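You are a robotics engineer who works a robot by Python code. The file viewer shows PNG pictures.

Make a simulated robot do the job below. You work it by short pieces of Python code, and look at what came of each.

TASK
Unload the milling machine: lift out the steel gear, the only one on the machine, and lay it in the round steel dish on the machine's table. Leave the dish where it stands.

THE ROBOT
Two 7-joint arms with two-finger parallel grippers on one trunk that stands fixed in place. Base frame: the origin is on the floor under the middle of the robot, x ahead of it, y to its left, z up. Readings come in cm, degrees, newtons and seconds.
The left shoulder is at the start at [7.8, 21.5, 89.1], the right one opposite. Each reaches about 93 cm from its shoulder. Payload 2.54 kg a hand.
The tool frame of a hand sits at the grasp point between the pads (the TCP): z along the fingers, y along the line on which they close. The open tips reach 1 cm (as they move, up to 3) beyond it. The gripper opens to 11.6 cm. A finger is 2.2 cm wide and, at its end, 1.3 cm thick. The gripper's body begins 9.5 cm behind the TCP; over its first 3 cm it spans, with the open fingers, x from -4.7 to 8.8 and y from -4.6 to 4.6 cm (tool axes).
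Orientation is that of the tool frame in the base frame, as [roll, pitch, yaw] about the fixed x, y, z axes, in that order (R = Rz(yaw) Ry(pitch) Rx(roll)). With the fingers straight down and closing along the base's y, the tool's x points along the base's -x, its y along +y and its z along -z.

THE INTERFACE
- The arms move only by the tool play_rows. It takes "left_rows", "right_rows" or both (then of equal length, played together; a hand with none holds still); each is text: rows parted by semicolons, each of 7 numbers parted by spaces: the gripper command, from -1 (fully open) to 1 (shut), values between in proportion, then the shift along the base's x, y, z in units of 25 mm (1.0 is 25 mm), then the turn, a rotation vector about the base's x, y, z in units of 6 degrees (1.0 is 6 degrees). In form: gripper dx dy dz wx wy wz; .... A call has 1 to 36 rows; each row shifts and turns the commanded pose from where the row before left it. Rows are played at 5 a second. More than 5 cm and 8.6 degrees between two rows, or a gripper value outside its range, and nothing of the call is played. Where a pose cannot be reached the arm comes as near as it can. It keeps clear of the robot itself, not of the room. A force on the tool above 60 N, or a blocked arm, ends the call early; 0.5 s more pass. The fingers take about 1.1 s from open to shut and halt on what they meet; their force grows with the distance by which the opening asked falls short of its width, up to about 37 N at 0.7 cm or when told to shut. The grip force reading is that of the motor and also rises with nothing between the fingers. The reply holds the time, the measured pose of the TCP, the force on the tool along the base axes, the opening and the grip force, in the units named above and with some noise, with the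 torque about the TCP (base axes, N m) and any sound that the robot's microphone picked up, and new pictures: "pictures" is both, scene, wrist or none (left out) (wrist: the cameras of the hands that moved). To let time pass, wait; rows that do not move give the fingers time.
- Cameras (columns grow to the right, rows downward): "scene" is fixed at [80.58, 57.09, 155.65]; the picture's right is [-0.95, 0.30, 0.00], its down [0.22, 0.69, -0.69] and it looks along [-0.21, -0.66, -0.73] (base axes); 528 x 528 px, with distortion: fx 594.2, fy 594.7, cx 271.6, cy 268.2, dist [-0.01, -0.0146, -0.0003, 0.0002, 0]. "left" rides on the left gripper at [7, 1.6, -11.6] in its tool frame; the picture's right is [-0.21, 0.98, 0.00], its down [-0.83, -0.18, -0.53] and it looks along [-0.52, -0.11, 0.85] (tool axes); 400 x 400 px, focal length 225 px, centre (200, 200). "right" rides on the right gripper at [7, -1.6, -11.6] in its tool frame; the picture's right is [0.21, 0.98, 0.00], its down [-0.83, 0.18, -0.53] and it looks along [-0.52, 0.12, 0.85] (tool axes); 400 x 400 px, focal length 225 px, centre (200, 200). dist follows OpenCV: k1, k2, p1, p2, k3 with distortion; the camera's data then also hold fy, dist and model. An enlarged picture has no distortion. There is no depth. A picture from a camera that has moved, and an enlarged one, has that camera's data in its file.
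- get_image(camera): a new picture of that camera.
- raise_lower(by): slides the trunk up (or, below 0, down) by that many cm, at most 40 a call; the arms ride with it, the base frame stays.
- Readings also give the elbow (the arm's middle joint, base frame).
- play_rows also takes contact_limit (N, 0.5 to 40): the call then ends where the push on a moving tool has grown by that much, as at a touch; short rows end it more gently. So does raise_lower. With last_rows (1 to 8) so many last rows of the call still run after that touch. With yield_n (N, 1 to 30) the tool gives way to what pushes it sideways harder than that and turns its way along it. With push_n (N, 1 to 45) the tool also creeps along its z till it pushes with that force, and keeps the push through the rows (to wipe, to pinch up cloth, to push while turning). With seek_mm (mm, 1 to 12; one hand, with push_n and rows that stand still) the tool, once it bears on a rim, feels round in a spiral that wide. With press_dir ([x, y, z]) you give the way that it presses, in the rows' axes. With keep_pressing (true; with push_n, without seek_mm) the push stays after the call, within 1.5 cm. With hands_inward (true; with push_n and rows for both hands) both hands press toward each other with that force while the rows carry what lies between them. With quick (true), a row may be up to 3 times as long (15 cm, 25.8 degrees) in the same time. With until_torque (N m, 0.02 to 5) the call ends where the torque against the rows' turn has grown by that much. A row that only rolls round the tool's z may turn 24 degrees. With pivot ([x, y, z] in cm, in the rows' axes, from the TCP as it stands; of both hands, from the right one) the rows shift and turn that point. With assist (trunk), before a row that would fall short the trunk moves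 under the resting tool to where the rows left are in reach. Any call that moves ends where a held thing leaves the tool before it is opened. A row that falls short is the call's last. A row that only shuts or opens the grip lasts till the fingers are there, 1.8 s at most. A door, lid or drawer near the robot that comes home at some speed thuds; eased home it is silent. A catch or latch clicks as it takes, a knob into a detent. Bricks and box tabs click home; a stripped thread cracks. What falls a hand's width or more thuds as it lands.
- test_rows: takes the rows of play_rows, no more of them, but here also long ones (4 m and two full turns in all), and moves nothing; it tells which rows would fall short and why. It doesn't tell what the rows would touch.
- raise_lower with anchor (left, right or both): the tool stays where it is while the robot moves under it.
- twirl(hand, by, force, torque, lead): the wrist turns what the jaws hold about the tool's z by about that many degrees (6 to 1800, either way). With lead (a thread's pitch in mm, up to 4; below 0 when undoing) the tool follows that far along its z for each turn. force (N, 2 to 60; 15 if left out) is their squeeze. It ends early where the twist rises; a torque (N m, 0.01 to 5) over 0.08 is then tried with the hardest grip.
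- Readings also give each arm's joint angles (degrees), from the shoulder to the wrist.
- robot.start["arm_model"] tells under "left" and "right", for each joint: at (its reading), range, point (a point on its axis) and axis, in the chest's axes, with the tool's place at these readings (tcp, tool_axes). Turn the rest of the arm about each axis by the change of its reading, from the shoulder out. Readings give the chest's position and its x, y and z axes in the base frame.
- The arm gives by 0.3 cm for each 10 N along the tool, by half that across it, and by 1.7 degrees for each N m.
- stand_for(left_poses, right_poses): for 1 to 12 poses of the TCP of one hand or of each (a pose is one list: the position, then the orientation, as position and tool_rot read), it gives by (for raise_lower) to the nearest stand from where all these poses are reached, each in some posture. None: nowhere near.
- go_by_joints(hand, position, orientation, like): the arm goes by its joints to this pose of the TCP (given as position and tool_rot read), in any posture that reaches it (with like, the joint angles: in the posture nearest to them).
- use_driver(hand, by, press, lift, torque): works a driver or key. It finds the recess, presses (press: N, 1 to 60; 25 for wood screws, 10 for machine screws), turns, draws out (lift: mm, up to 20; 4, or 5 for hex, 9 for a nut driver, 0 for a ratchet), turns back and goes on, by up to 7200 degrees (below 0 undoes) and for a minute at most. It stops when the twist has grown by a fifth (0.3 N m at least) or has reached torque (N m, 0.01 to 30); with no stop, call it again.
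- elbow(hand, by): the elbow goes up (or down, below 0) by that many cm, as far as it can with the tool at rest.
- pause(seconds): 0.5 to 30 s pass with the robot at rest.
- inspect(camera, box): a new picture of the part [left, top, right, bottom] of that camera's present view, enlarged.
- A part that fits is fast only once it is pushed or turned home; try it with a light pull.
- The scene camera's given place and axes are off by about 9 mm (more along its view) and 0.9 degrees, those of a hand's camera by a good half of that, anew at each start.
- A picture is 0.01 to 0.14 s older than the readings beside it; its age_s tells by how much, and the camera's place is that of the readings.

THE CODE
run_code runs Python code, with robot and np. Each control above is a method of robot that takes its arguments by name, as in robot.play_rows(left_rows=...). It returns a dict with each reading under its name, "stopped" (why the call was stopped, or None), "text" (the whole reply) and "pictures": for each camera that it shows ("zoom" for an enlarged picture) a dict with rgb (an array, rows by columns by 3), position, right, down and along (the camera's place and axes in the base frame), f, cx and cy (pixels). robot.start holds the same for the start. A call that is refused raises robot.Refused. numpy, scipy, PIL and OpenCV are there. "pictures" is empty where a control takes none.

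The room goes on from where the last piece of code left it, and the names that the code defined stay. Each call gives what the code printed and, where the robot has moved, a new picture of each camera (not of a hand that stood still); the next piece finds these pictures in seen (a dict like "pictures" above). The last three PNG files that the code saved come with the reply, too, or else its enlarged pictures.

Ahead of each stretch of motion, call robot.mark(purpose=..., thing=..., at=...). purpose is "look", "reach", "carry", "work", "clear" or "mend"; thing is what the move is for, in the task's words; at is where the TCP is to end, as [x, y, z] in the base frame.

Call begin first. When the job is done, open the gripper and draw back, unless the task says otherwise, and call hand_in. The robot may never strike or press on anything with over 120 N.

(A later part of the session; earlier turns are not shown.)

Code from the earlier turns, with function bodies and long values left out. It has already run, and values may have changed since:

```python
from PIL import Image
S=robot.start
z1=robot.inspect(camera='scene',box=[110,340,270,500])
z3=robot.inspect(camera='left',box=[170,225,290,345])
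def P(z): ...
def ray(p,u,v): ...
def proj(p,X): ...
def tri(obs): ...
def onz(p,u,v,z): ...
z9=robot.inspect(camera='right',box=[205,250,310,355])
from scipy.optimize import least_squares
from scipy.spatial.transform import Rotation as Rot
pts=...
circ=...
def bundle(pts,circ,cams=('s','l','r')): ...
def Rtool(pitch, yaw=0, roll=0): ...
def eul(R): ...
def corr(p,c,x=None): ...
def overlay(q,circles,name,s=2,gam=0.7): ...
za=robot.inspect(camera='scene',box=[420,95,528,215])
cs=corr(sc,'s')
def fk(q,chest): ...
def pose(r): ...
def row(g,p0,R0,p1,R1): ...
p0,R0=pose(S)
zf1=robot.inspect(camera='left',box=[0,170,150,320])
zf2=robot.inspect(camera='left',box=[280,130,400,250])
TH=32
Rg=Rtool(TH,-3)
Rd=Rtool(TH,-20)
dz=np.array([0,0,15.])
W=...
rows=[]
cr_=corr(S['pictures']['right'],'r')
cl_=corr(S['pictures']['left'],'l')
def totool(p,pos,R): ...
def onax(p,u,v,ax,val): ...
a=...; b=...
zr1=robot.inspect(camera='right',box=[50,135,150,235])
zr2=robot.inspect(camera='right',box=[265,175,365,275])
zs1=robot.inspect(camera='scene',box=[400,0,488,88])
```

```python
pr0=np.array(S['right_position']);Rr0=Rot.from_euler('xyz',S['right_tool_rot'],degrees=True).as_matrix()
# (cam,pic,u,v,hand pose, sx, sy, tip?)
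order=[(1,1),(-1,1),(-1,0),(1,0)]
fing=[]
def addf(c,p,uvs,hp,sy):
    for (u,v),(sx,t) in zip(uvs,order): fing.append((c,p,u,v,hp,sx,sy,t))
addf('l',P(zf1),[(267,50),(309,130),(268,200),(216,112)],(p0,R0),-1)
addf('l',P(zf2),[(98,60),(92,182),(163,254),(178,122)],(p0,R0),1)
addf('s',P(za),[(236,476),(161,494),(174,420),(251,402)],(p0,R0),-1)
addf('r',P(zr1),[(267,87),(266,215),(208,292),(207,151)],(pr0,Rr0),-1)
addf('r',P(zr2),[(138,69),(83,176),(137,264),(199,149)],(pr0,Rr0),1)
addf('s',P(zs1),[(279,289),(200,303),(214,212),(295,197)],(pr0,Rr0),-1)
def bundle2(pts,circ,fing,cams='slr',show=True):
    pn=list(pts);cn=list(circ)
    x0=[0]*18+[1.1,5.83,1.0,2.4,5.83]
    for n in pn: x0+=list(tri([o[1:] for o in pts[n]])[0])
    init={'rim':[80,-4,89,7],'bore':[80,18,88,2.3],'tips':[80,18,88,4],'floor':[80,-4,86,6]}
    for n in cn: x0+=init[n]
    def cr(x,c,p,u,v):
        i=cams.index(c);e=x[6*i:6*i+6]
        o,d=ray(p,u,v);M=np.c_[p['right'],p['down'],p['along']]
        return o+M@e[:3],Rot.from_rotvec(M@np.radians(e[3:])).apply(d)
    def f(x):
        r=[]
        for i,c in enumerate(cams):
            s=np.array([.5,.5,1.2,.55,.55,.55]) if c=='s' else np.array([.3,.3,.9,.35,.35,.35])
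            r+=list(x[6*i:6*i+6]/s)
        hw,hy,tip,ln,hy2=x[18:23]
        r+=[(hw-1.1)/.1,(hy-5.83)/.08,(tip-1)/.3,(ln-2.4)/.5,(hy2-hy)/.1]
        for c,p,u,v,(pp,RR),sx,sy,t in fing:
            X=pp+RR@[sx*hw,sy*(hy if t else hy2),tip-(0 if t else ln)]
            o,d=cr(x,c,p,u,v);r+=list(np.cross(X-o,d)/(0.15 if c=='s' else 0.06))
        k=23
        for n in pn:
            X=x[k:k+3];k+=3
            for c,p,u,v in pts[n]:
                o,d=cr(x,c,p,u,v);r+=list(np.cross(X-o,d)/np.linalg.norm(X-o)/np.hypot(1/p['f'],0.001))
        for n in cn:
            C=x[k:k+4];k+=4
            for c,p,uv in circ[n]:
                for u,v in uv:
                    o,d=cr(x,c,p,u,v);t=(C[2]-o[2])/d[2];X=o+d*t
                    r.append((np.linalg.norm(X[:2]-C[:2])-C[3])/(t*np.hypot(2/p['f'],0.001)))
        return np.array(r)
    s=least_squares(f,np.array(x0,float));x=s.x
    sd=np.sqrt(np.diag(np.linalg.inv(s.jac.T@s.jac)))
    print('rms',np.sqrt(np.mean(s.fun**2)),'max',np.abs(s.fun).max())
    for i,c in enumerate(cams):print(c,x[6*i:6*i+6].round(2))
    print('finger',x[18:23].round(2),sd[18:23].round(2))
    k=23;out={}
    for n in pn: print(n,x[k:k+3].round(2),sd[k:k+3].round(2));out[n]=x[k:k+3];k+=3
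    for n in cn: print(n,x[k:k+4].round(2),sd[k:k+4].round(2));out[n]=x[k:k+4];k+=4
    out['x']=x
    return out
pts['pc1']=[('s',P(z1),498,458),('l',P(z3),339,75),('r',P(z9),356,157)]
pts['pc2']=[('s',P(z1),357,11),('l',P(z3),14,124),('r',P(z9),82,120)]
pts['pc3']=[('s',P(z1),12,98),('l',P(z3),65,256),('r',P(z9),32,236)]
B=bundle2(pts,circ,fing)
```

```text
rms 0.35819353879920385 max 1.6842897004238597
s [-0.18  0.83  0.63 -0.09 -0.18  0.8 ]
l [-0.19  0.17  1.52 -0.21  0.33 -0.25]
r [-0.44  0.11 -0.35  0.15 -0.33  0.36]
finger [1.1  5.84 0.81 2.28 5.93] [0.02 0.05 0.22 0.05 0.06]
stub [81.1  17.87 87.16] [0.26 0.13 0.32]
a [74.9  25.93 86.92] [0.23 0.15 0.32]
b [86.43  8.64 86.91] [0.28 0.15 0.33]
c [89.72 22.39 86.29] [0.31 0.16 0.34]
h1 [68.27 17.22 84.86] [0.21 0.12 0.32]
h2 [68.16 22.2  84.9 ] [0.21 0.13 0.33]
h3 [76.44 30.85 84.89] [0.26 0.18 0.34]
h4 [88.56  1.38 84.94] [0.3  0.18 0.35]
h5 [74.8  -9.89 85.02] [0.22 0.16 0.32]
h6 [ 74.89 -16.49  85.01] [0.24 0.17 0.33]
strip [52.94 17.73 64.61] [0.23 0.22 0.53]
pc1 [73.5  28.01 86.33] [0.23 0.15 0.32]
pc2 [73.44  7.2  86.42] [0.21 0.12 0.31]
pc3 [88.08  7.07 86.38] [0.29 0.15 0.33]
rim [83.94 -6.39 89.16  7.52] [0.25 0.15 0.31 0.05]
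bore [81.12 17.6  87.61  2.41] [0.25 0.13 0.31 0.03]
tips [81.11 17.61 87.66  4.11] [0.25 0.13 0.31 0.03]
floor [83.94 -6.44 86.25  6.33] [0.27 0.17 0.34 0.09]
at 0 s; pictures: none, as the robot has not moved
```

```python
robot.mark(purpose='reach',thing='steel gear',at=[80.5,17.6,89.0])
r=robot.raise_lower(by=15,anchor='both')
print(r['text'])
TH=35
Rg=Rtool(TH,-8);Rd=Rtool(TH,-20)
W=[(np.array([78,17.9,94]),Rg),(np.array([80.45,17.7,89]),Rg),(np.array([80.45,17.7,93.2]),Rg),(np.array([83.3,-6.2,93.2]),Rd),(np.array([83.3,-6.2,88.8]),Rd)]
rows=[];a,b=pose(r)
for p,R in W: rows.append(row(-1,a,b,p,R));a,b=p,R
print(robot.test_rows(left_rows=';'.join(rows))['text'])
```

```text
time: 2.9
left_position: [44.25, 19.29, 109.72]
left_tool_rot: [-179.9, 0.0, 180.0]
left_ft_force: [0.0, 0.0, 0.2]
left_torque: [0.02, -0.02, -0.01]
left_grip_width: 11.6
left_finger_force: 0.1
left_joint angles: [154.2, 41.6, -124.1, 101.7, 135.7, -96.1, 48.2]
left_elbow: [20.82, 43.43, 128.1]
right_position: [32.27, -8.32, 113.79]
right_tool_rot: [180.0, -0.1, 180.0]
right_ft_force: [-0.2, 0.3, -0.3]
right_torque: [-0.03, 0.01, -0.01]
right_grip_width: 11.6
right_finger_force: 0.0
right_joint angles: [165.9, 31.2, -116.7, 108.9, -26.4, 92.9, -116.8]
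right_elbow: [16.37, -38.06, 133.85]
trunk travel left (down, up): [-27.8, 1.1]
chest position: [4.84, 0.1, 104.02]
chest axes: [[1.0, 0.0, -0.0001], [0.0, 1.0, 0.0], [0.0001, 0.0, 1.0]]
every row is in reach
at 3 s; pictures: scene
```

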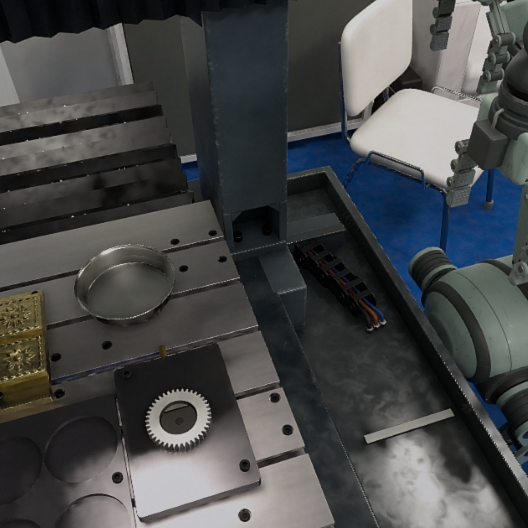

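```python
from scipy.spatial.transform import Slerp
def G(w): return 1-2*w/11.6
def path(pa,Ra,pb,Rb,n,g0,g1,ctrl=None):
    s=(1-np.cos(np.linspace(0,np.pi,n+1)))/2
    C=[np.array(pa,float)]+[np.array(c,float) for c in(ctrl or[])]+[np.array(pb,float)]
    from math import comb
    m=len(C)-1
    ps=[sum(comb(m,i)*t**i*(1-t)**(m-i)*C[i] for i in range(m+1)) for t in s]
    Rs=Slerp([0,1],Rot.from_matrix([Ra,Rb]))(np.clip(s,0,1)).as_matrix()
    return [row(g0+(g1-g0)*min(1,(i+1)/(0.6*n)),ps[i],Rs[i],ps[i+1],Rs[i+1]) for i in range(n)]
def brief(r):
    print('stopped:',r['stopped'])
    print('\n'.join(l for l in r['text'].split('\n') if not l.startswith(('right','chest axes'))))
Rg=Rtool(35,-20)
a,b=pose(r)
rows=path(a,b,[78.8,18.3,93.5],Rg,15,G(9.7),G(9.7),ctrl=[[70,19.3,106]])
print(robot.test_rows(left_rows=';'.join(rows))['text'])
robot.mark(purpose='reach',thing='steel gear',at=[80.5,17.8,89.0])
r1=robot.play_rows(left_rows=';'.join(rows));brief(r1)
y1=robot.inspect(camera='scene',box=[120,300,290,470])
y2=robot.get_image(camera='left')
Image.fromarray(P(y1)['rgb']).resize((1056,1056),Image.LANCZOS).save('a.png')
Image.fromarray(y2['pictures']['left']['rgb']).resize((1200,1200),Image.LANCZOS).save('b.png')
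```

```text
every row is in reach
stopped: None
time: 6.3
left_position: [78.68, 18.36, 93.49]
left_tool_rot: [179.9, 35.1, 159.9]
left_ft_force: [0.0, -0.2, -0.1]
left_torque: [-0.03, -0.01, -0.02]
left_grip_width: 9.69
left_finger_force: 0.0
left_joint angles: [114.9, 32.2, -119.9, 70.0, 107.0, -48.8, 14.1]
left_elbow: [35.97, 38.69, 116.12]
left joints allow a turn about the tool's z of: [180.0, -170.0]
trunk travel left (down, up): [-27.8, 1.1]
chest position: [4.83, 0.12, 104.03]
at 6 s; pictures: scene, left, a.png, b.png
```

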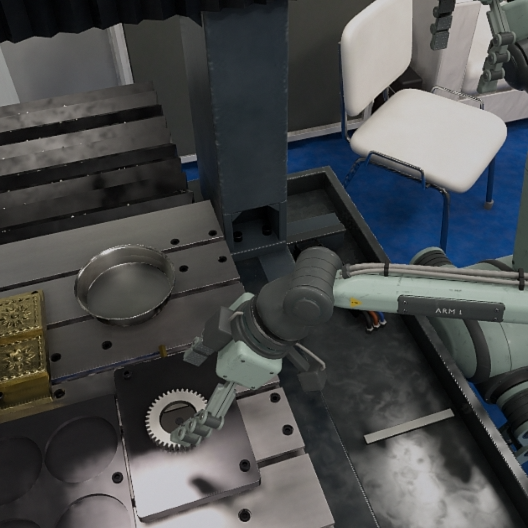

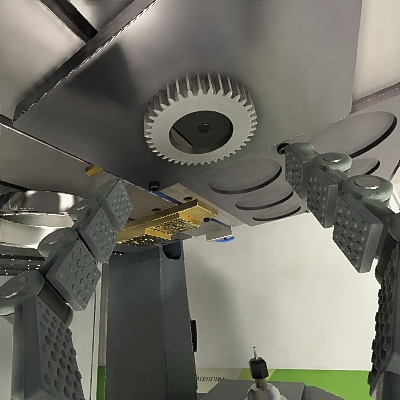

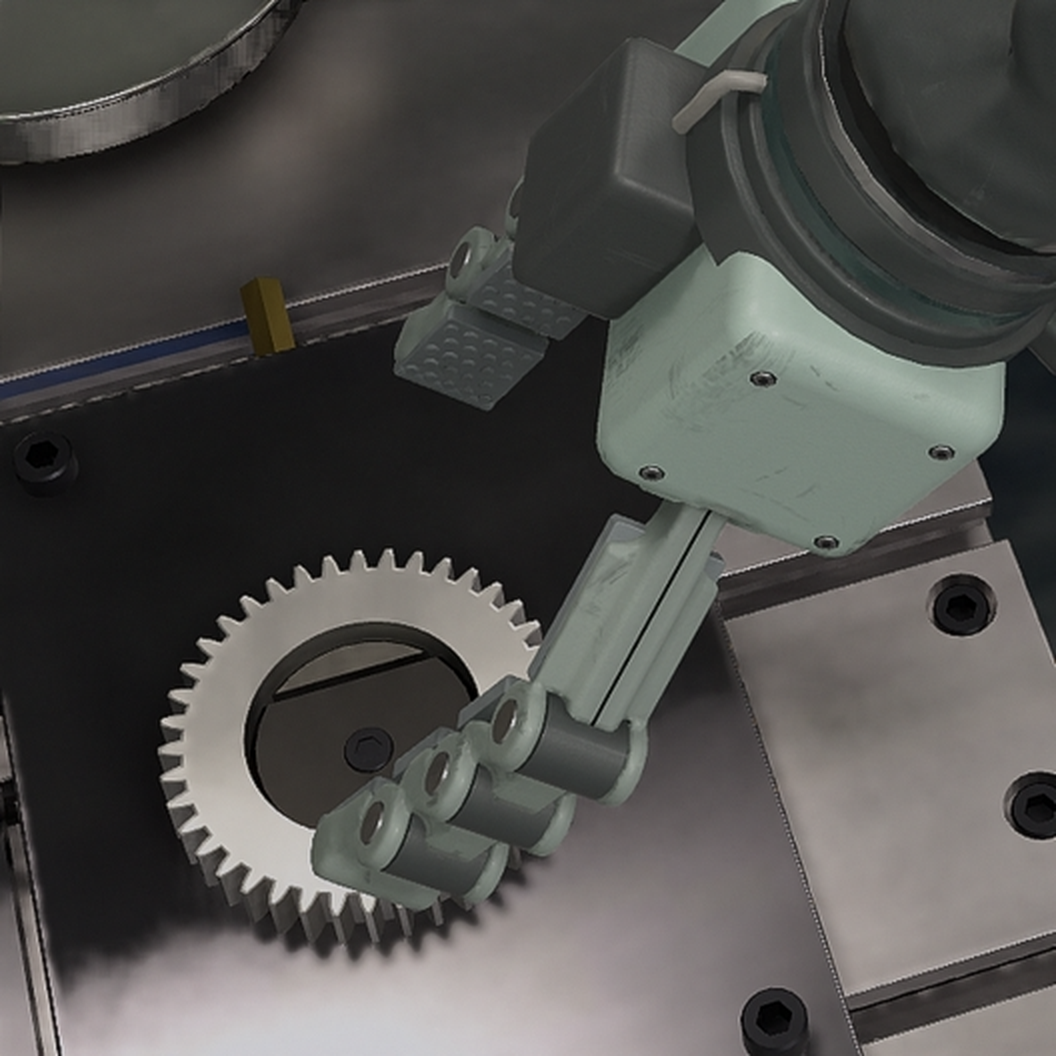

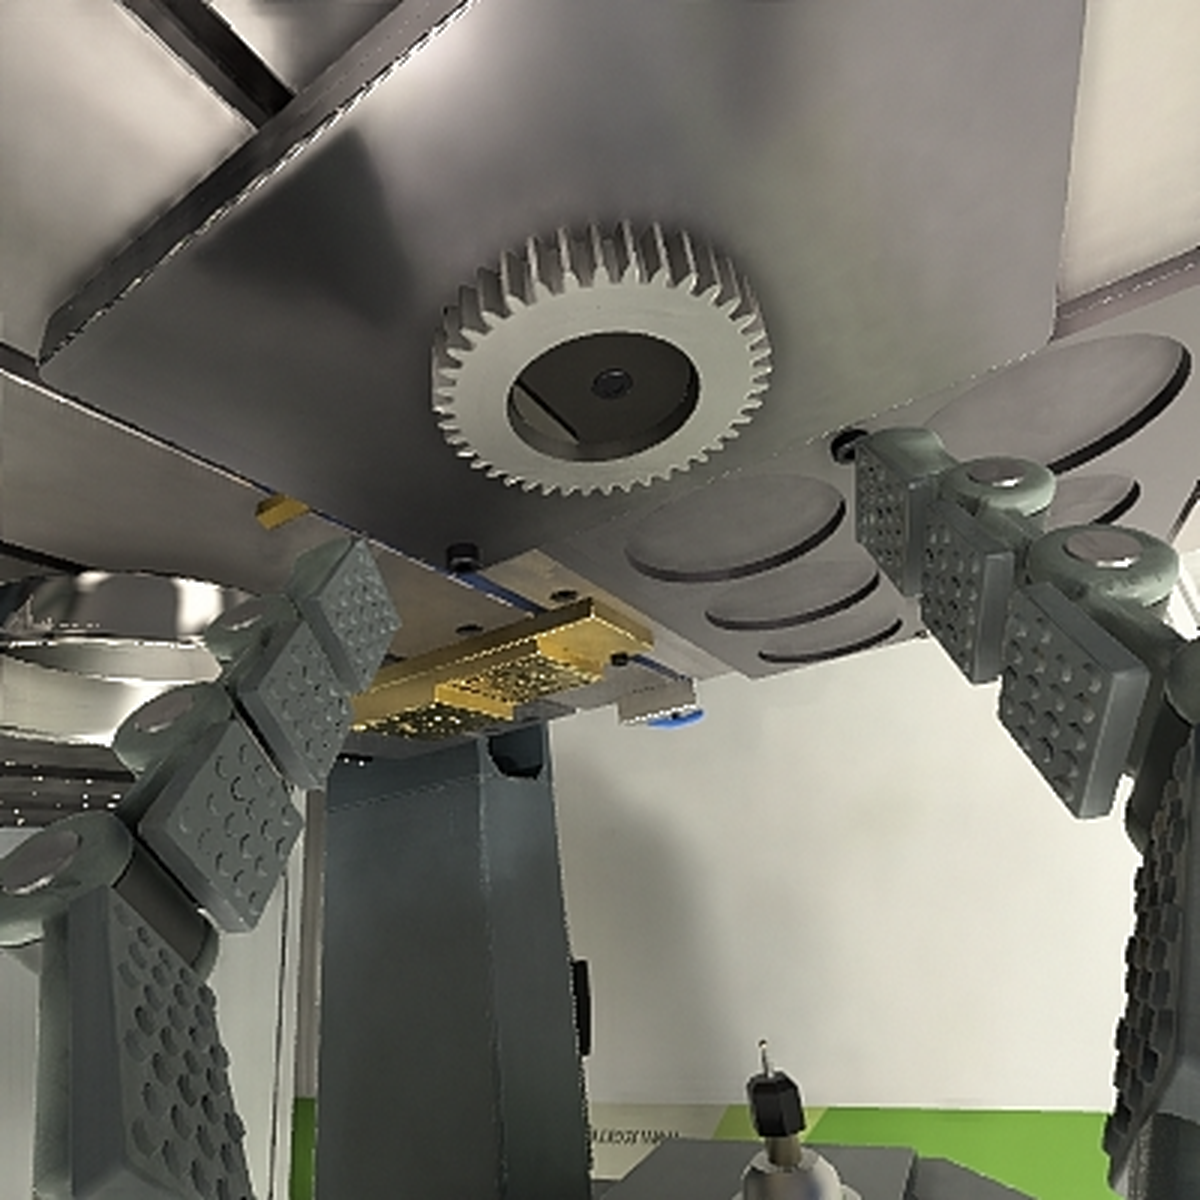

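```python
y3=robot.inspect(camera='left',box=[135,55,270,190])
y4=robot.inspect(camera='left',box=[60,155,170,265])
y5=robot.inspect(camera='left',box=[265,125,365,225])
L1=y2['pictures']['left']
o,d=ray(corr(L1,'l'),254,347)
print([(o+d*t).round(1) for t in(20,30,40,50,60,70)])
print(proj(corr(P(y3),'l'),B['stub']),proj(corr(P(y4),'l'),B['b']),proj(corr(P(y5),'l'),B['c']),3*proj(corr(L1,'l'),B['pc2']))
```

```text
[array([ 87.2,  16.6, 102.5]), array([ 96.4,  13.3, 104.5]), array([105.7,  10. , 106.4]), array([114.9,   6.7, 108.4]), array([124.1,   3.4, 110.3]), array([1.334e+02, 1.000e-01, 1.123e+02])]
[[197.0452113  216.72904511]] [[339.97698852 118.49551209]] [[67.7809047  96.62642911]] [[ 29.17990634 375.39513067]]
at 6 s; pictures: 066_zoom.png, 067_zoom.png, 068_zoom.png
```

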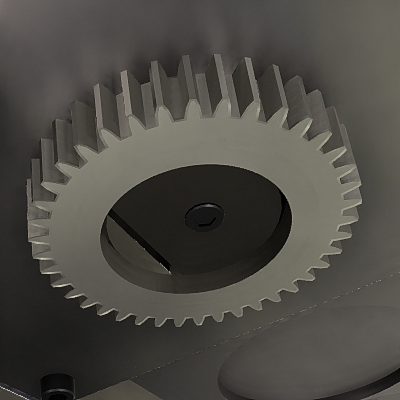

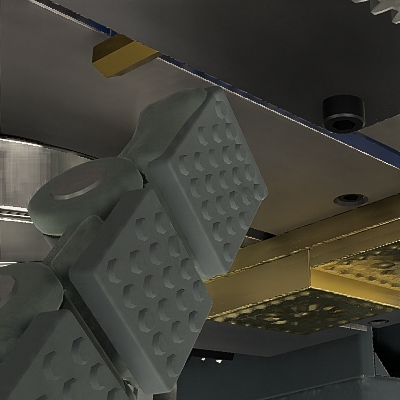

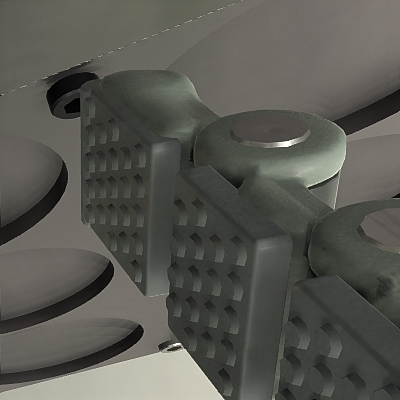

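```python
p1,R1=pose(r1)
pts['stub'].append(('l',P(y3),205,218));pts['b'].append(('l',P(y4),344,123));pts['c'].append(('l',P(y5),76,101))
circ['bore'].append(('l',P(y3),[(100,237),(200,164),(292,218),(185,293)]))
circ['tips'].append(('l',P(y3),[(28,221),(193,99),(362,202),(189,321),(299,289),(65,297),(77,146),(309,118)]))
B=bundle2(pts,circ,fing)
a=totool(corr(P(y4),'l'),p1,R1);b=totool(corr(P(y5),'l'),p1,R1);c=totool(corr(P(y1),'s'),p1,R1)
h=9.69/2+0.04
print(' -y',[onax(a,*uv,1,-h) for uv in[(222,87),(268,193),(227,276),(171,163)]])
print(' +y',[onax(b,*uv,1,h) for uv in[(81,86),(82,219),(145,295),(152,143)]])
print(' scene -y',[onax(c,uv[0]/2,uv[1]/2,1,-h) for uv in[(490,410),(397,373),(457,305),(547,342)]])
```

```text
rms 0.4298596336356476 max 3.053330974174685
s [-0.18  0.82  0.43 -0.16 -0.23  0.83]
l [-0.24  0.1   1.59 -0.36  0.5  -0.3 ]
r [-0.45  0.04 -0.27  0.01 -0.3   0.31]
finger [1.1  5.83 0.87 2.27 5.92] [0.02 0.05 0.17 0.05 0.06]
stub [81.27 18.   87.15] [0.14 0.07 0.15]
a [75.03 26.05 86.88] [0.15 0.08 0.18]
b [86.57  8.75 87.03] [0.14 0.1  0.14]
c [89.88 22.53 86.38] [0.18 0.07 0.15]
h1 [68.39 17.3  84.82] [0.15 0.08 0.2 ]
h2 [68.27 22.29 84.85] [0.15 0.08 0.21]
h3 [76.57 30.97 84.86] [0.18 0.09 0.2 ]
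h4 [88.73  1.49 84.95] [0.18 0.14 0.19]
h5 [74.95 -9.82 84.98] [0.13 0.12 0.18]
h6 [ 75.03 -16.44  84.98] [0.15 0.13 0.19]
strip [53.08 17.83 64.51] [0.19 0.18 0.42]
pc1 [73.63 28.12 86.29] [0.15 0.08 0.18]
pc2 [73.57  7.29 86.38] [0.13 0.09 0.17]
pc3 [88.25  7.18 86.38] [0.17 0.11 0.17]
rim [84.1  -6.31 89.15  7.54] [0.13 0.11 0.14 0.03]
bore [81.27 17.7  87.59  2.42] [0.13 0.07 0.14 0.02]
tips [81.25 17.72 87.61  4.11] [0.13 0.06 0.14 0.03]
floor [84.1  -6.35 86.24  6.34] [0.14 0.13 0.17 0.08]
 -y [array([ 0.88, -4.88,  1.91]), array([-1.3 , -4.88,  1.85]), array([-1.18, -4.88, -0.59]), array([ 0.92, -4.88, -0.54])]
 +y [array([1.02, 4.88, 1.54]), array([-1.07,  4.88,  1.54]), array([-0.87,  4.88, -0.9 ]), array([ 1.23,  4.88, -0.94])]
 scene -y [array([ 0.97, -4.88,  1.9 ]), array([-1.19, -4.88,  1.89]), array([-1.36, -4.88, -0.93]), array([ 0.7 , -4.88, -0.92])]
at 6 s; pictures: none, as the robot has not moved
```

```python
pg=np.array([80.63,17.94,89.05])
robot.mark(purpose='reach',thing='steel gear',at=list(pg))
rows=path(p1,R1,pg,Rg,6,G(9.7),G(9.7))
r2=robot.play_rows(left_rows=';'.join(rows),contact_limit=5);brief(r2)
y6=robot.inspect(camera='left',box=[90,105,330,345])
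y7=robot.inspect(camera='scene',box=[125,360,245,480])
Image.fromarray(P(y6)['rgb']).resize((1000,1000),Image.LANCZOS).save('a.png')
Image.fromarray(P(y7)['rgb']).save('b.png')
```

```text
stopped: None
time: 8.8
left_position: [80.64, 17.89, 89.13]
left_tool_rot: [179.9, 35.1, 160.0]
left_ft_force: [0.4, -1.0, 1.1]
left_torque: [-0.02, 0.03, 0.0]
left_grip_width: 9.69
left_finger_force: 0.1
left_joint angles: [109.5, 29.5, -120.2, 65.3, 106.9, -45.0, 12.5]
left_elbow: [37.9, 37.28, 113.52]
left joints allow a turn about the tool's z of: [180.0, -170.0]
trunk travel left (down, up): [-27.8, 1.1]
chest position: [4.84, 0.1, 104.06]
at 9 s; pictures: scene, left, a.png, b.png
```

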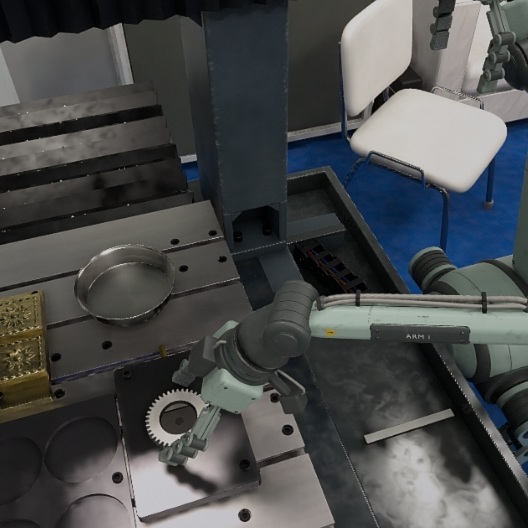

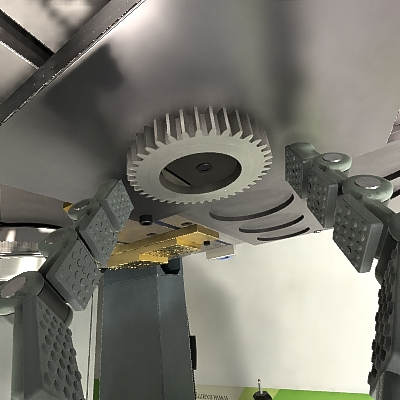

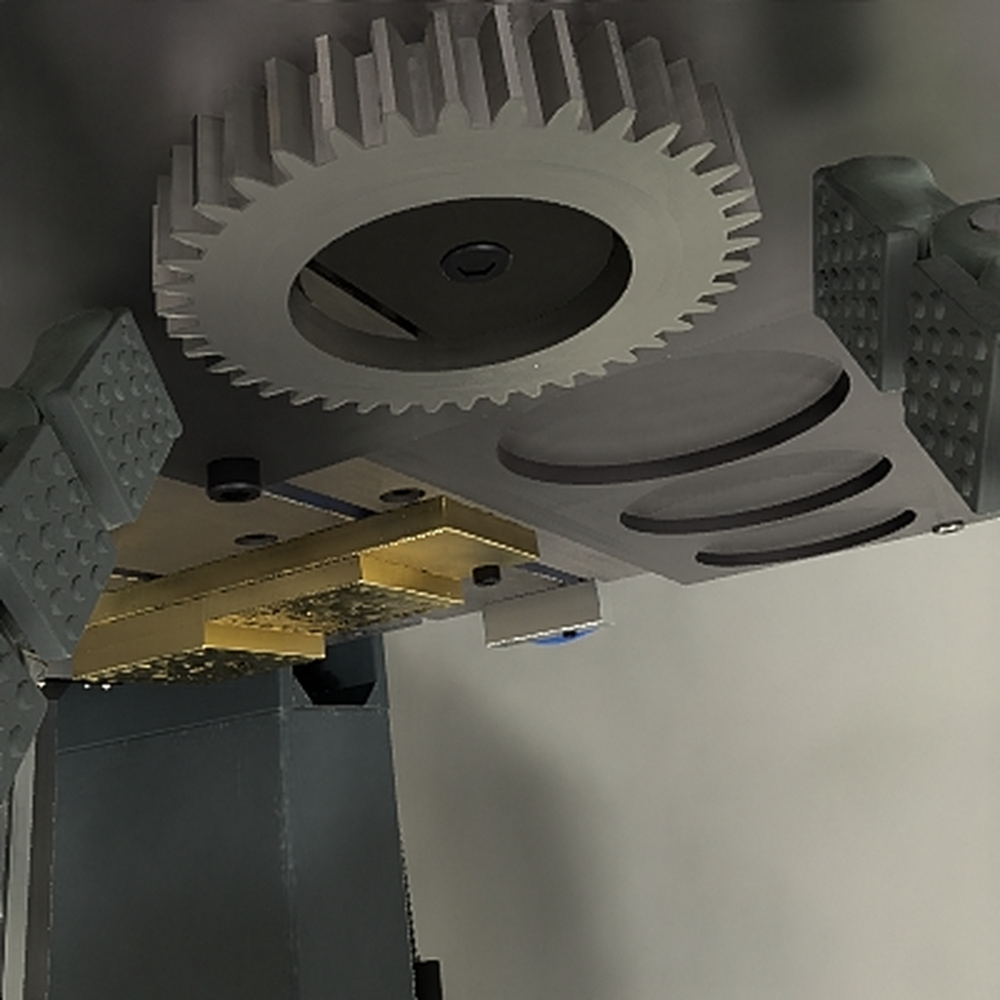

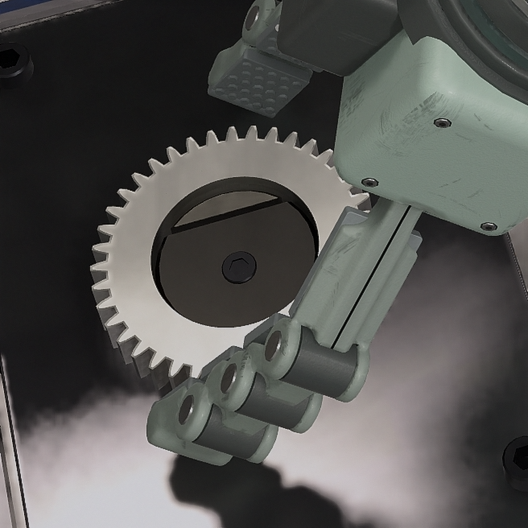

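```python
p2,R2=pose(r2)
k=0.4
pts['stub'].append(('l',P(y6),477*k,263*k));pts['b'].append(('l',P(y6),234*k,490*k))
circ['bore'].append(('l',P(y6),[(289*k,305*k),(480*k,197*k),(633*k,263*k),(430*k,372*k)]))
circ['tips'].append(('l',P(y6),[(u*k,v*k) for u,v in[(453,100),(761,216),(156,313),(446,411),(273,152),(680,123)]]))
B=bundle2(pts,circ,fing)
for s_,l_ in[((274,118),(131,310)),((208,91),(181,430))]:
    X,e=tri([(corr(P(y7),'s'),*s_),(corr(P(y6),'l'),l_[0]*k,l_[1]*k)]);print(X,e,(R2.T@(X-p2)).round(2))
print('gear in tool',(R2.T@(B['tips'][:3]-p2)).round(2))
q=corr(P(y6),'l');T=onz(q,453*k,100*k,B['tips'][2])
for h in(1.1,1.2,1.3,1.4):print(h,proj(q,T-[0,0,h])/k)
```

```text
rms 0.4750963440106213 max 3.409779266791496
s [-0.03  0.9   0.57 -0.06 -0.3   0.84]
l [-0.21  0.12  1.6  -0.39  0.39 -0.42]
r [-0.44  0.05 -0.25 -0.03 -0.33  0.21]
finger [1.1  5.81 0.83 2.26 5.9 ] [0.02 0.05 0.16 0.05 0.05]
stub [81.18 17.98 87.24] [0.13 0.06 0.14]
a [74.94 26.   86.95] [0.14 0.07 0.17]
b [86.47  8.75 87.11] [0.13 0.09 0.13]
c [89.76 22.5  86.45] [0.17 0.06 0.14]
h1 [68.33 17.26 84.91] [0.15 0.08 0.19]
h2 [68.2  22.24 84.94] [0.15 0.08 0.2 ]
h3 [76.47 30.91 84.93] [0.17 0.09 0.19]
h4 [88.62  1.51 85.08] [0.17 0.13 0.18]
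h5 [74.9  -9.79 85.13] [0.13 0.11 0.17]
h6 [ 74.98 -16.4   85.13] [0.14 0.13 0.19]
strip [53.06 17.73 64.64] [0.19 0.18 0.41]
pc1 [73.54 28.06 86.36] [0.14 0.07 0.17]
pc2 [73.5   7.28 86.49] [0.12 0.09 0.17]
pc3 [88.14  7.18 86.49] [0.16 0.1  0.16]
rim [84.02 -6.27 89.29  7.53] [0.12 0.1  0.14 0.03]
bore [81.17 17.69 87.69  2.4 ] [0.12 0.06 0.13 0.02]
tips [81.16 17.7  87.7   4.09] [0.12 0.06 0.13 0.02]
floor [84.02 -6.32 86.39  6.32] [0.14 0.12 0.16 0.08]
[79.15 13.33 87.09] [0.01, 0.01] [ 1.04 -4.8   1.75]
[80.85 12.58 88.27] [0.0, 0.0] [-1.15 -4.92  1.85]
gear in tool [ 0.37 -0.    1.48]
1.1 [[440.54421573  15.65537649]]
1.2 [[439.46533796   8.35786601]]
1.3 [[438.39493099   1.1176519 ]]
1.4 [[437.33289545  -6.06593799]]
at 9 s; pictures: none, as the robot has not moved
```

```python
robot.mark(purpose='reach',thing='steel gear',at=list(p2))
r3=robot.play_rows(left_rows=';'.join(f'{G(w):.3f} 0 0 0 0 0 0' for w in(8.8,8.0,7.0)));brief(r3)
y8=robot.inspect(camera='left',box=[90,60,330,300])
y9=robot.inspect(camera='scene',box=[125,360,245,480])
Image.fromarray(P(y8)['rgb']).resize((1000,1000),Image.LANCZOS).save('a.png')
Image.fromarray(P(y9)['rgb']).save('b.png')
```

```text
stopped: None
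time: 10.4
left_position: [80.62, 17.84, 89.18]
left_tool_rot: [179.9, 34.8, 159.9]
left_ft_force: [0.4, -0.1, 0.7]
left_mean force: [-0.06, 0.08, 0.14]
left_torque: [0.01, 0.11, -0.02]
left_grip_width: 8.12
left_finger_force: 35.1
left_joint angles: [109.4, 29.2, -120.0, 64.7, 107.3, -45.8, 12.1]
left_elbow: [37.76, 36.89, 113.9]
left joints allow a turn about the tool's z of: [180.0, -170.0]
trunk travel left (down, up): [-27.8, 1.1]
chest position: [4.83, 0.1, 104.06]
at 10 s; pictures: scene, left, a.png, b.png
```

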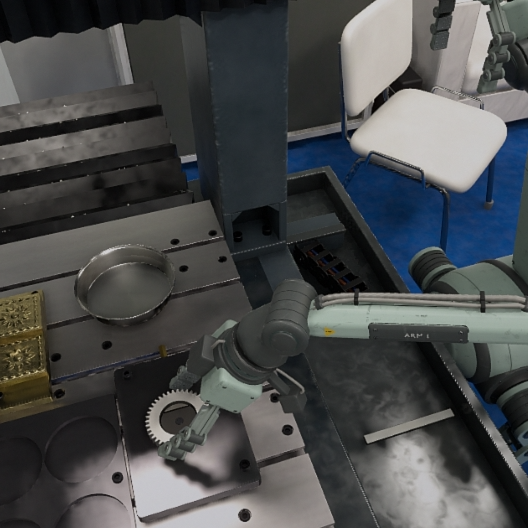

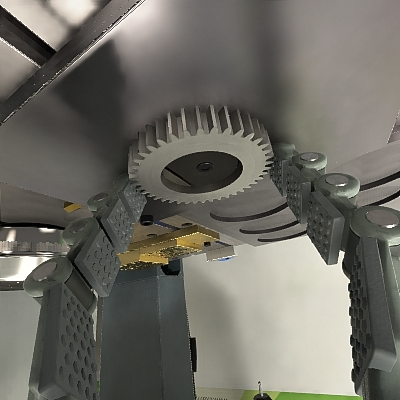

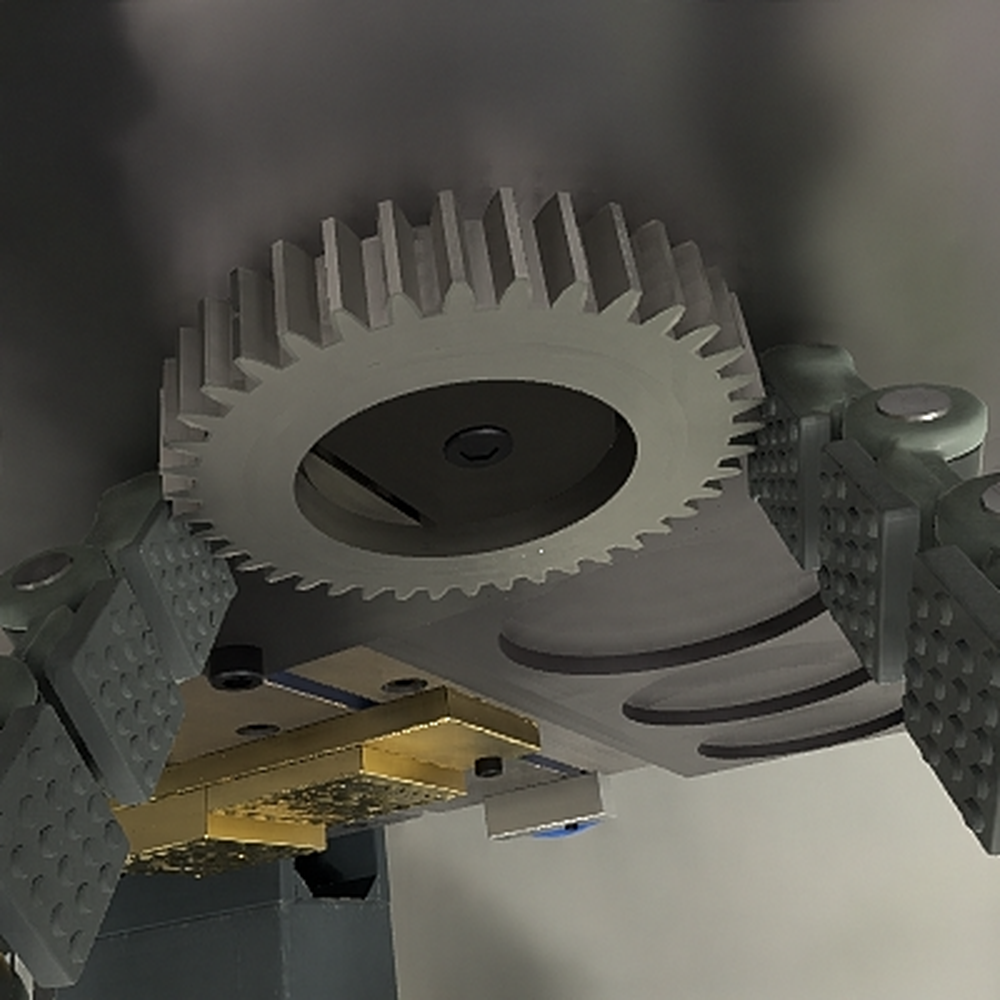

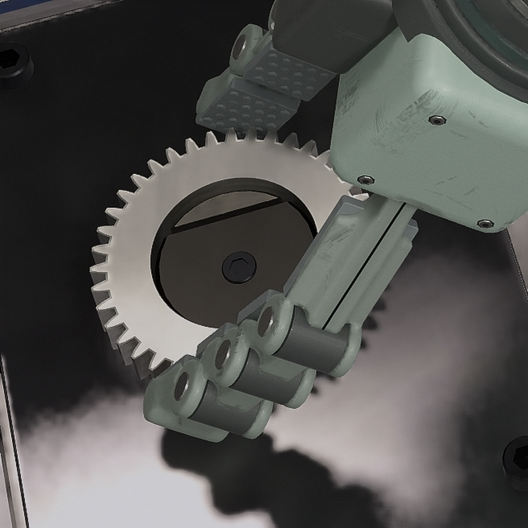

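```python
p3,R3=pose(r3);gh=G(7.0)
robot.mark(purpose='carry',thing='steel gear',at=[83.45,-6.1,89.0])
r4=robot.play_rows(left_rows=';'.join(f'{gh:.3f} 0 0 {d/2.5:.3f} 0 0 0' for d in(0.25,0.4,0.5,0.5,0.5,0.5,0.35)),contact_limit=12);brief(r4)
y10=robot.inspect(camera='left',box=[90,60,330,300])
y11=robot.inspect(camera='scene',box=[120,345,250,475])
Image.fromarray(P(y10)['rgb']).resize((1000,1000),Image.LANCZOS).save('a.png')
Image.fromarray(P(y11)['rgb']).save('b.png')
```

```text
stopped: None
time: 12.3
left_position: [80.53, 18.06, 91.99]
left_tool_rot: [-179.9, 34.6, 159.9]
left_ft_force: [-1.2, 0.2, -2.8]
left_torque: [-0.02, -0.03, 0.01]
left_grip_width: 8.12
left_finger_force: 34.7
left_joint angles: [111.2, 29.4, -118.2, 64.0, 107.9, -49.1, 11.2]
left_elbow: [37.46, 37.01, 114.43]
left joints allow a turn about the tool's z of: [180.0, -170.0]
trunk travel left (down, up): [-27.8, 1.1]
chest position: [4.86, 0.11, 104.06]
at 12 s; pictures: scene, left, a.png, b.png
```

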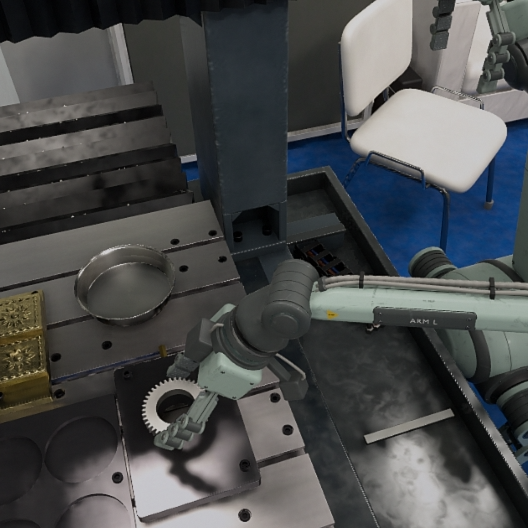

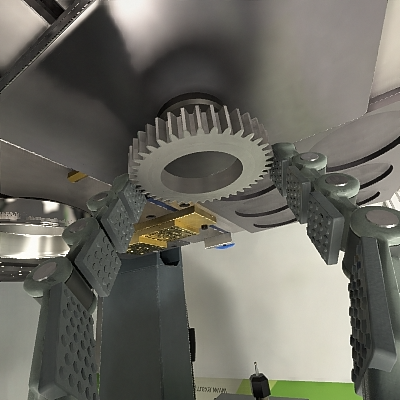

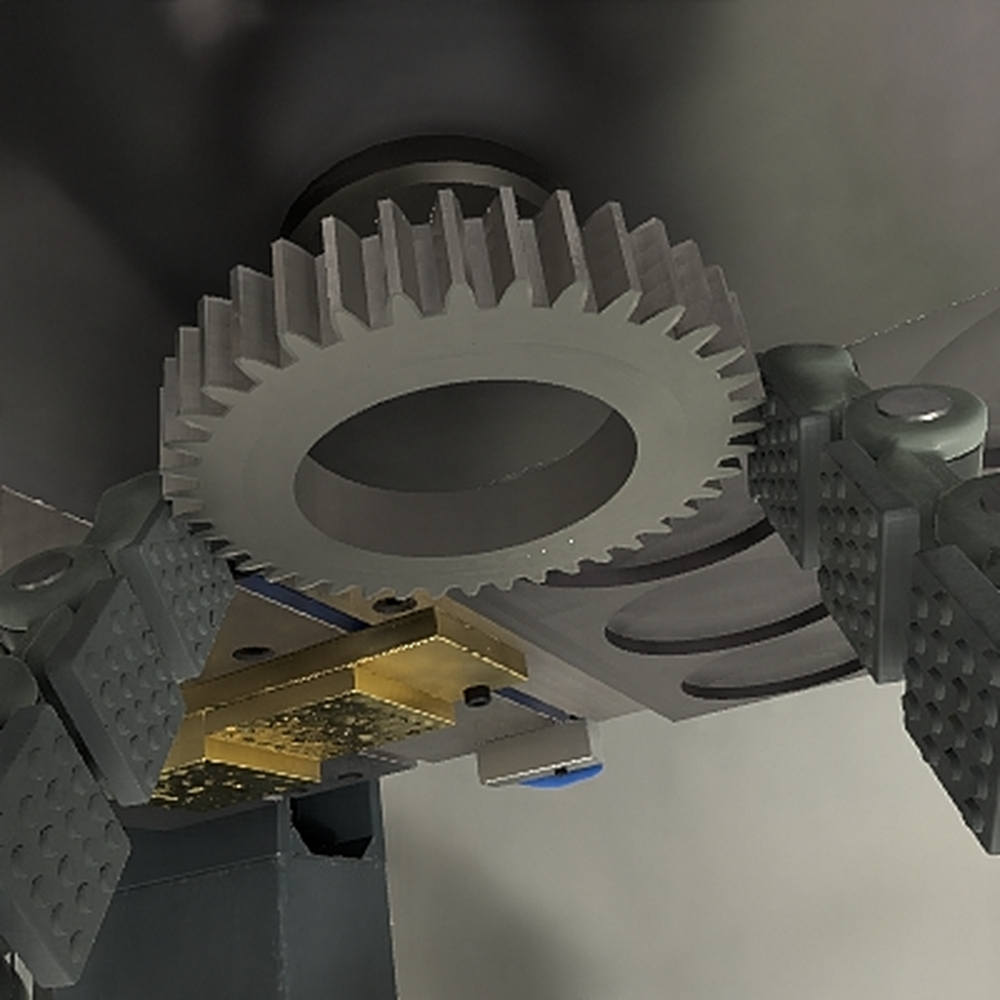

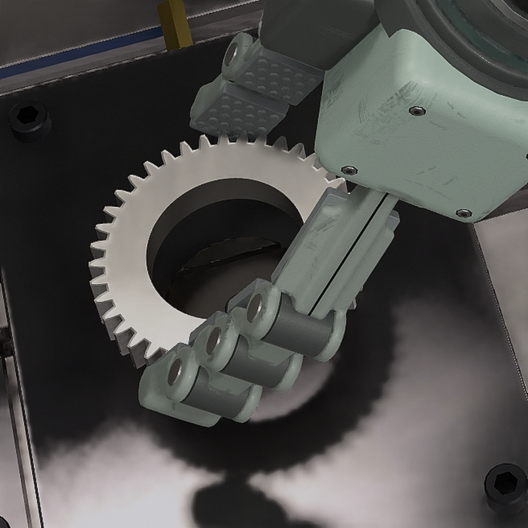

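```python
p4,R4=pose(r4)
pd=np.array([83.48,-6.15,93.4])
rows=path(p4,R4,pd,R3,13,gh,gh,ctrl=[[80.8,16,95],[83.2,-4,94.5]])
t=robot.test_rows(left_rows=';'.join(rows))['text'];print(t)
if 'every row' in t:
    robot.mark(purpose='carry',thing='steel gear',at=[83.48,-6.15,89.0])
    r5=robot.play_rows(left_rows=';'.join(rows));brief(r5)
    y12=robot.get_image(camera='left');L5=y12['pictures']['left']
    y13=robot.inspect(camera='scene',box=[55,205,195,345])
    p5,R5=pose(r5)
    gt=R3.T@(B['tips'][:3]-p3);gc=p5+R5@gt;print(gc)
    cc=[(B['rim'],(255,0,0)),(B['floor'],(0,255,0)),((*gc,4.09),(0,200,255))]
    overlay(corr(L5,'l'),cc,'a.png',s=3,gam=0.9);overlay(corr(P(y13),'s'),cc,'b.png')
```

```text
every row is in reach
stopped: None
time: 15.3
left_position: [83.7, -6.23, 93.43]
left_tool_rot: [-179.9, 35.0, 159.9]
left_ft_force: [0.0, -0.3, -3.6]
left_torque: [0.0, -0.01, 0.01]
left_grip_width: 8.12
left_finger_force: 34.9
left_joint angles: [103.9, -6.8, -113.9, 29.2, 110.0, -56.2, 15.7]
left_elbow: [41.69, 15.51, 111.49]
left joints allow a turn about the tool's z of: [190.0, -160.0]
trunk travel left (down, up): [-27.8, 1.1]
chest position: [4.86, 0.1, 104.05]
[84.23966729 -6.37724902 91.95450903]
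at 15 s; pictures: scene, left, a.png, b.png
```

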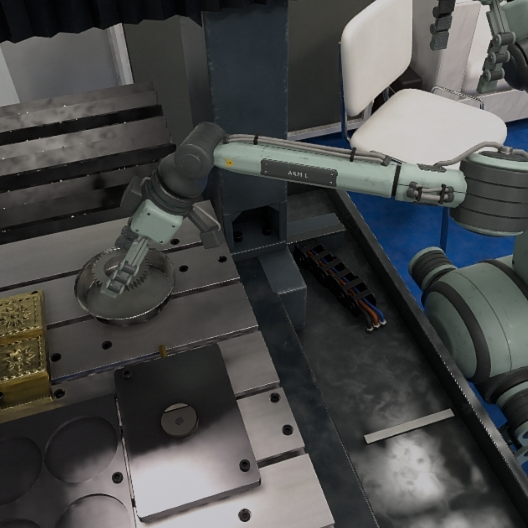

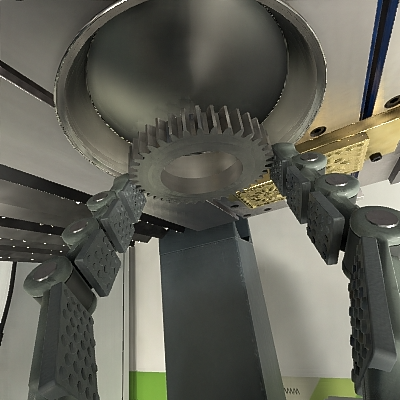

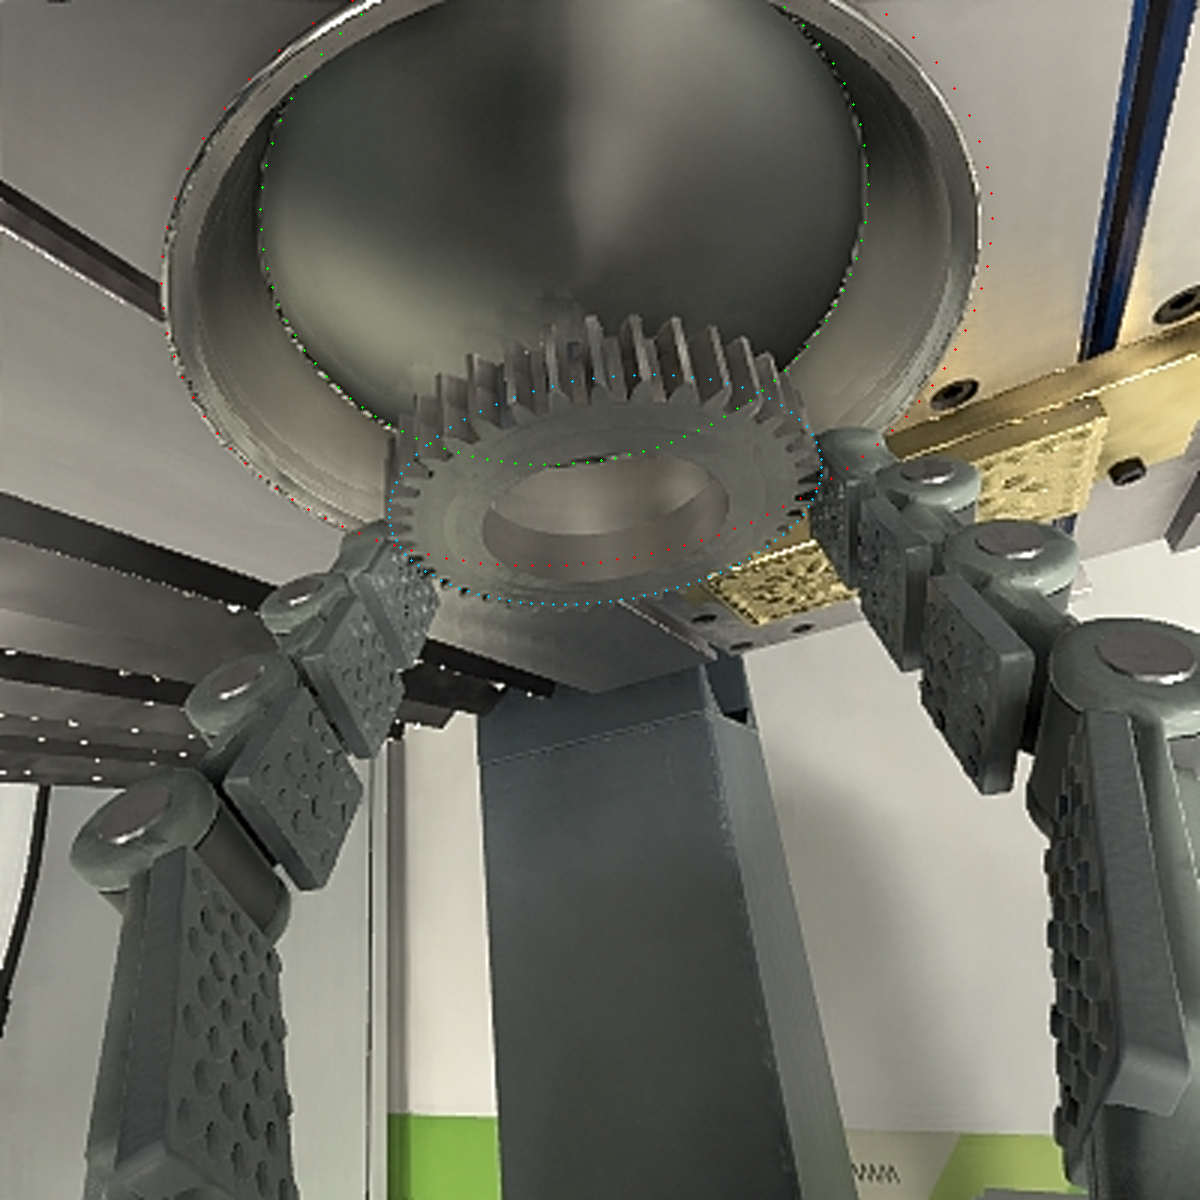

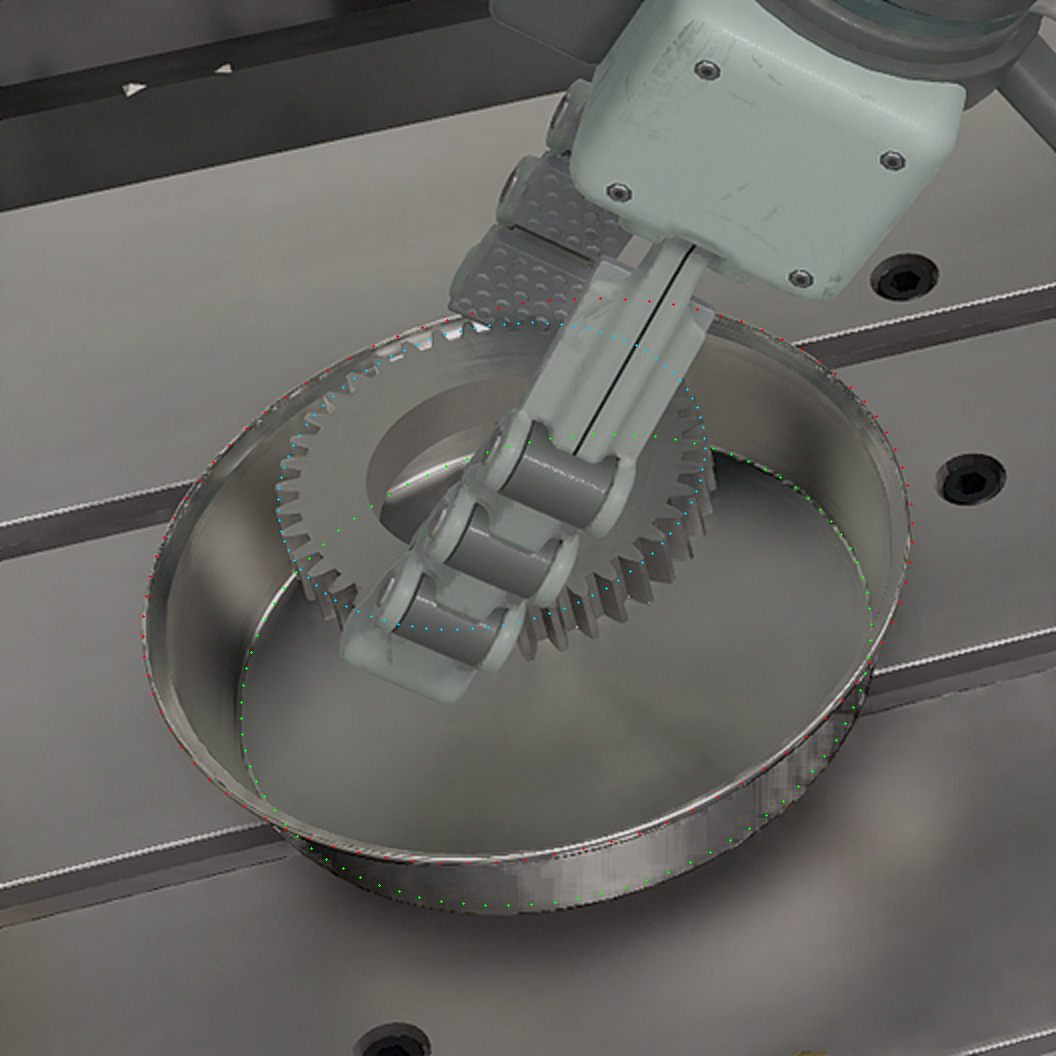

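```python
robot.mark(purpose='carry',thing='steel gear',at=[83.7,-6.23,89.0])
steps=[0.5]*7+[0.3,0.2,0.1,0.1,0.1,0.1,0.1,0.1]
r6=robot.play_rows(left_rows=';'.join(f'{gh:.3f} 0 0 {-d/2.5:.3f} 0 0 0' for d in steps),contact_limit=3);brief(r6)
y14=robot.inspect(camera='scene',box=[55,205,195,345])
overlay(corr(P(y14),'s'),cc[:2],'b.png')
```

```text
stopped: None
time: 18.7
left_position: [83.59, -6.4, 89.03]
left_tool_rot: [-179.9, 34.9, 159.9]
left_ft_force: [-1.0, 0.2, -1.5]
left_torque: [0.0, 0.09, -0.02]
left_grip_width: 8.12
left_finger_force: 35.3
left_joint angles: [101.6, -6.0, -117.3, 32.5, 109.9, -51.7, 18.3]
left_elbow: [41.88, 15.98, 110.07]
left joints allow a turn about the tool's z of: [190.0, -160.0]
trunk travel left (down, up): [-27.8, 1.1]
chest position: [4.84, 0.1, 103.98]
at 19 s; pictures: scene, left, b.png
```

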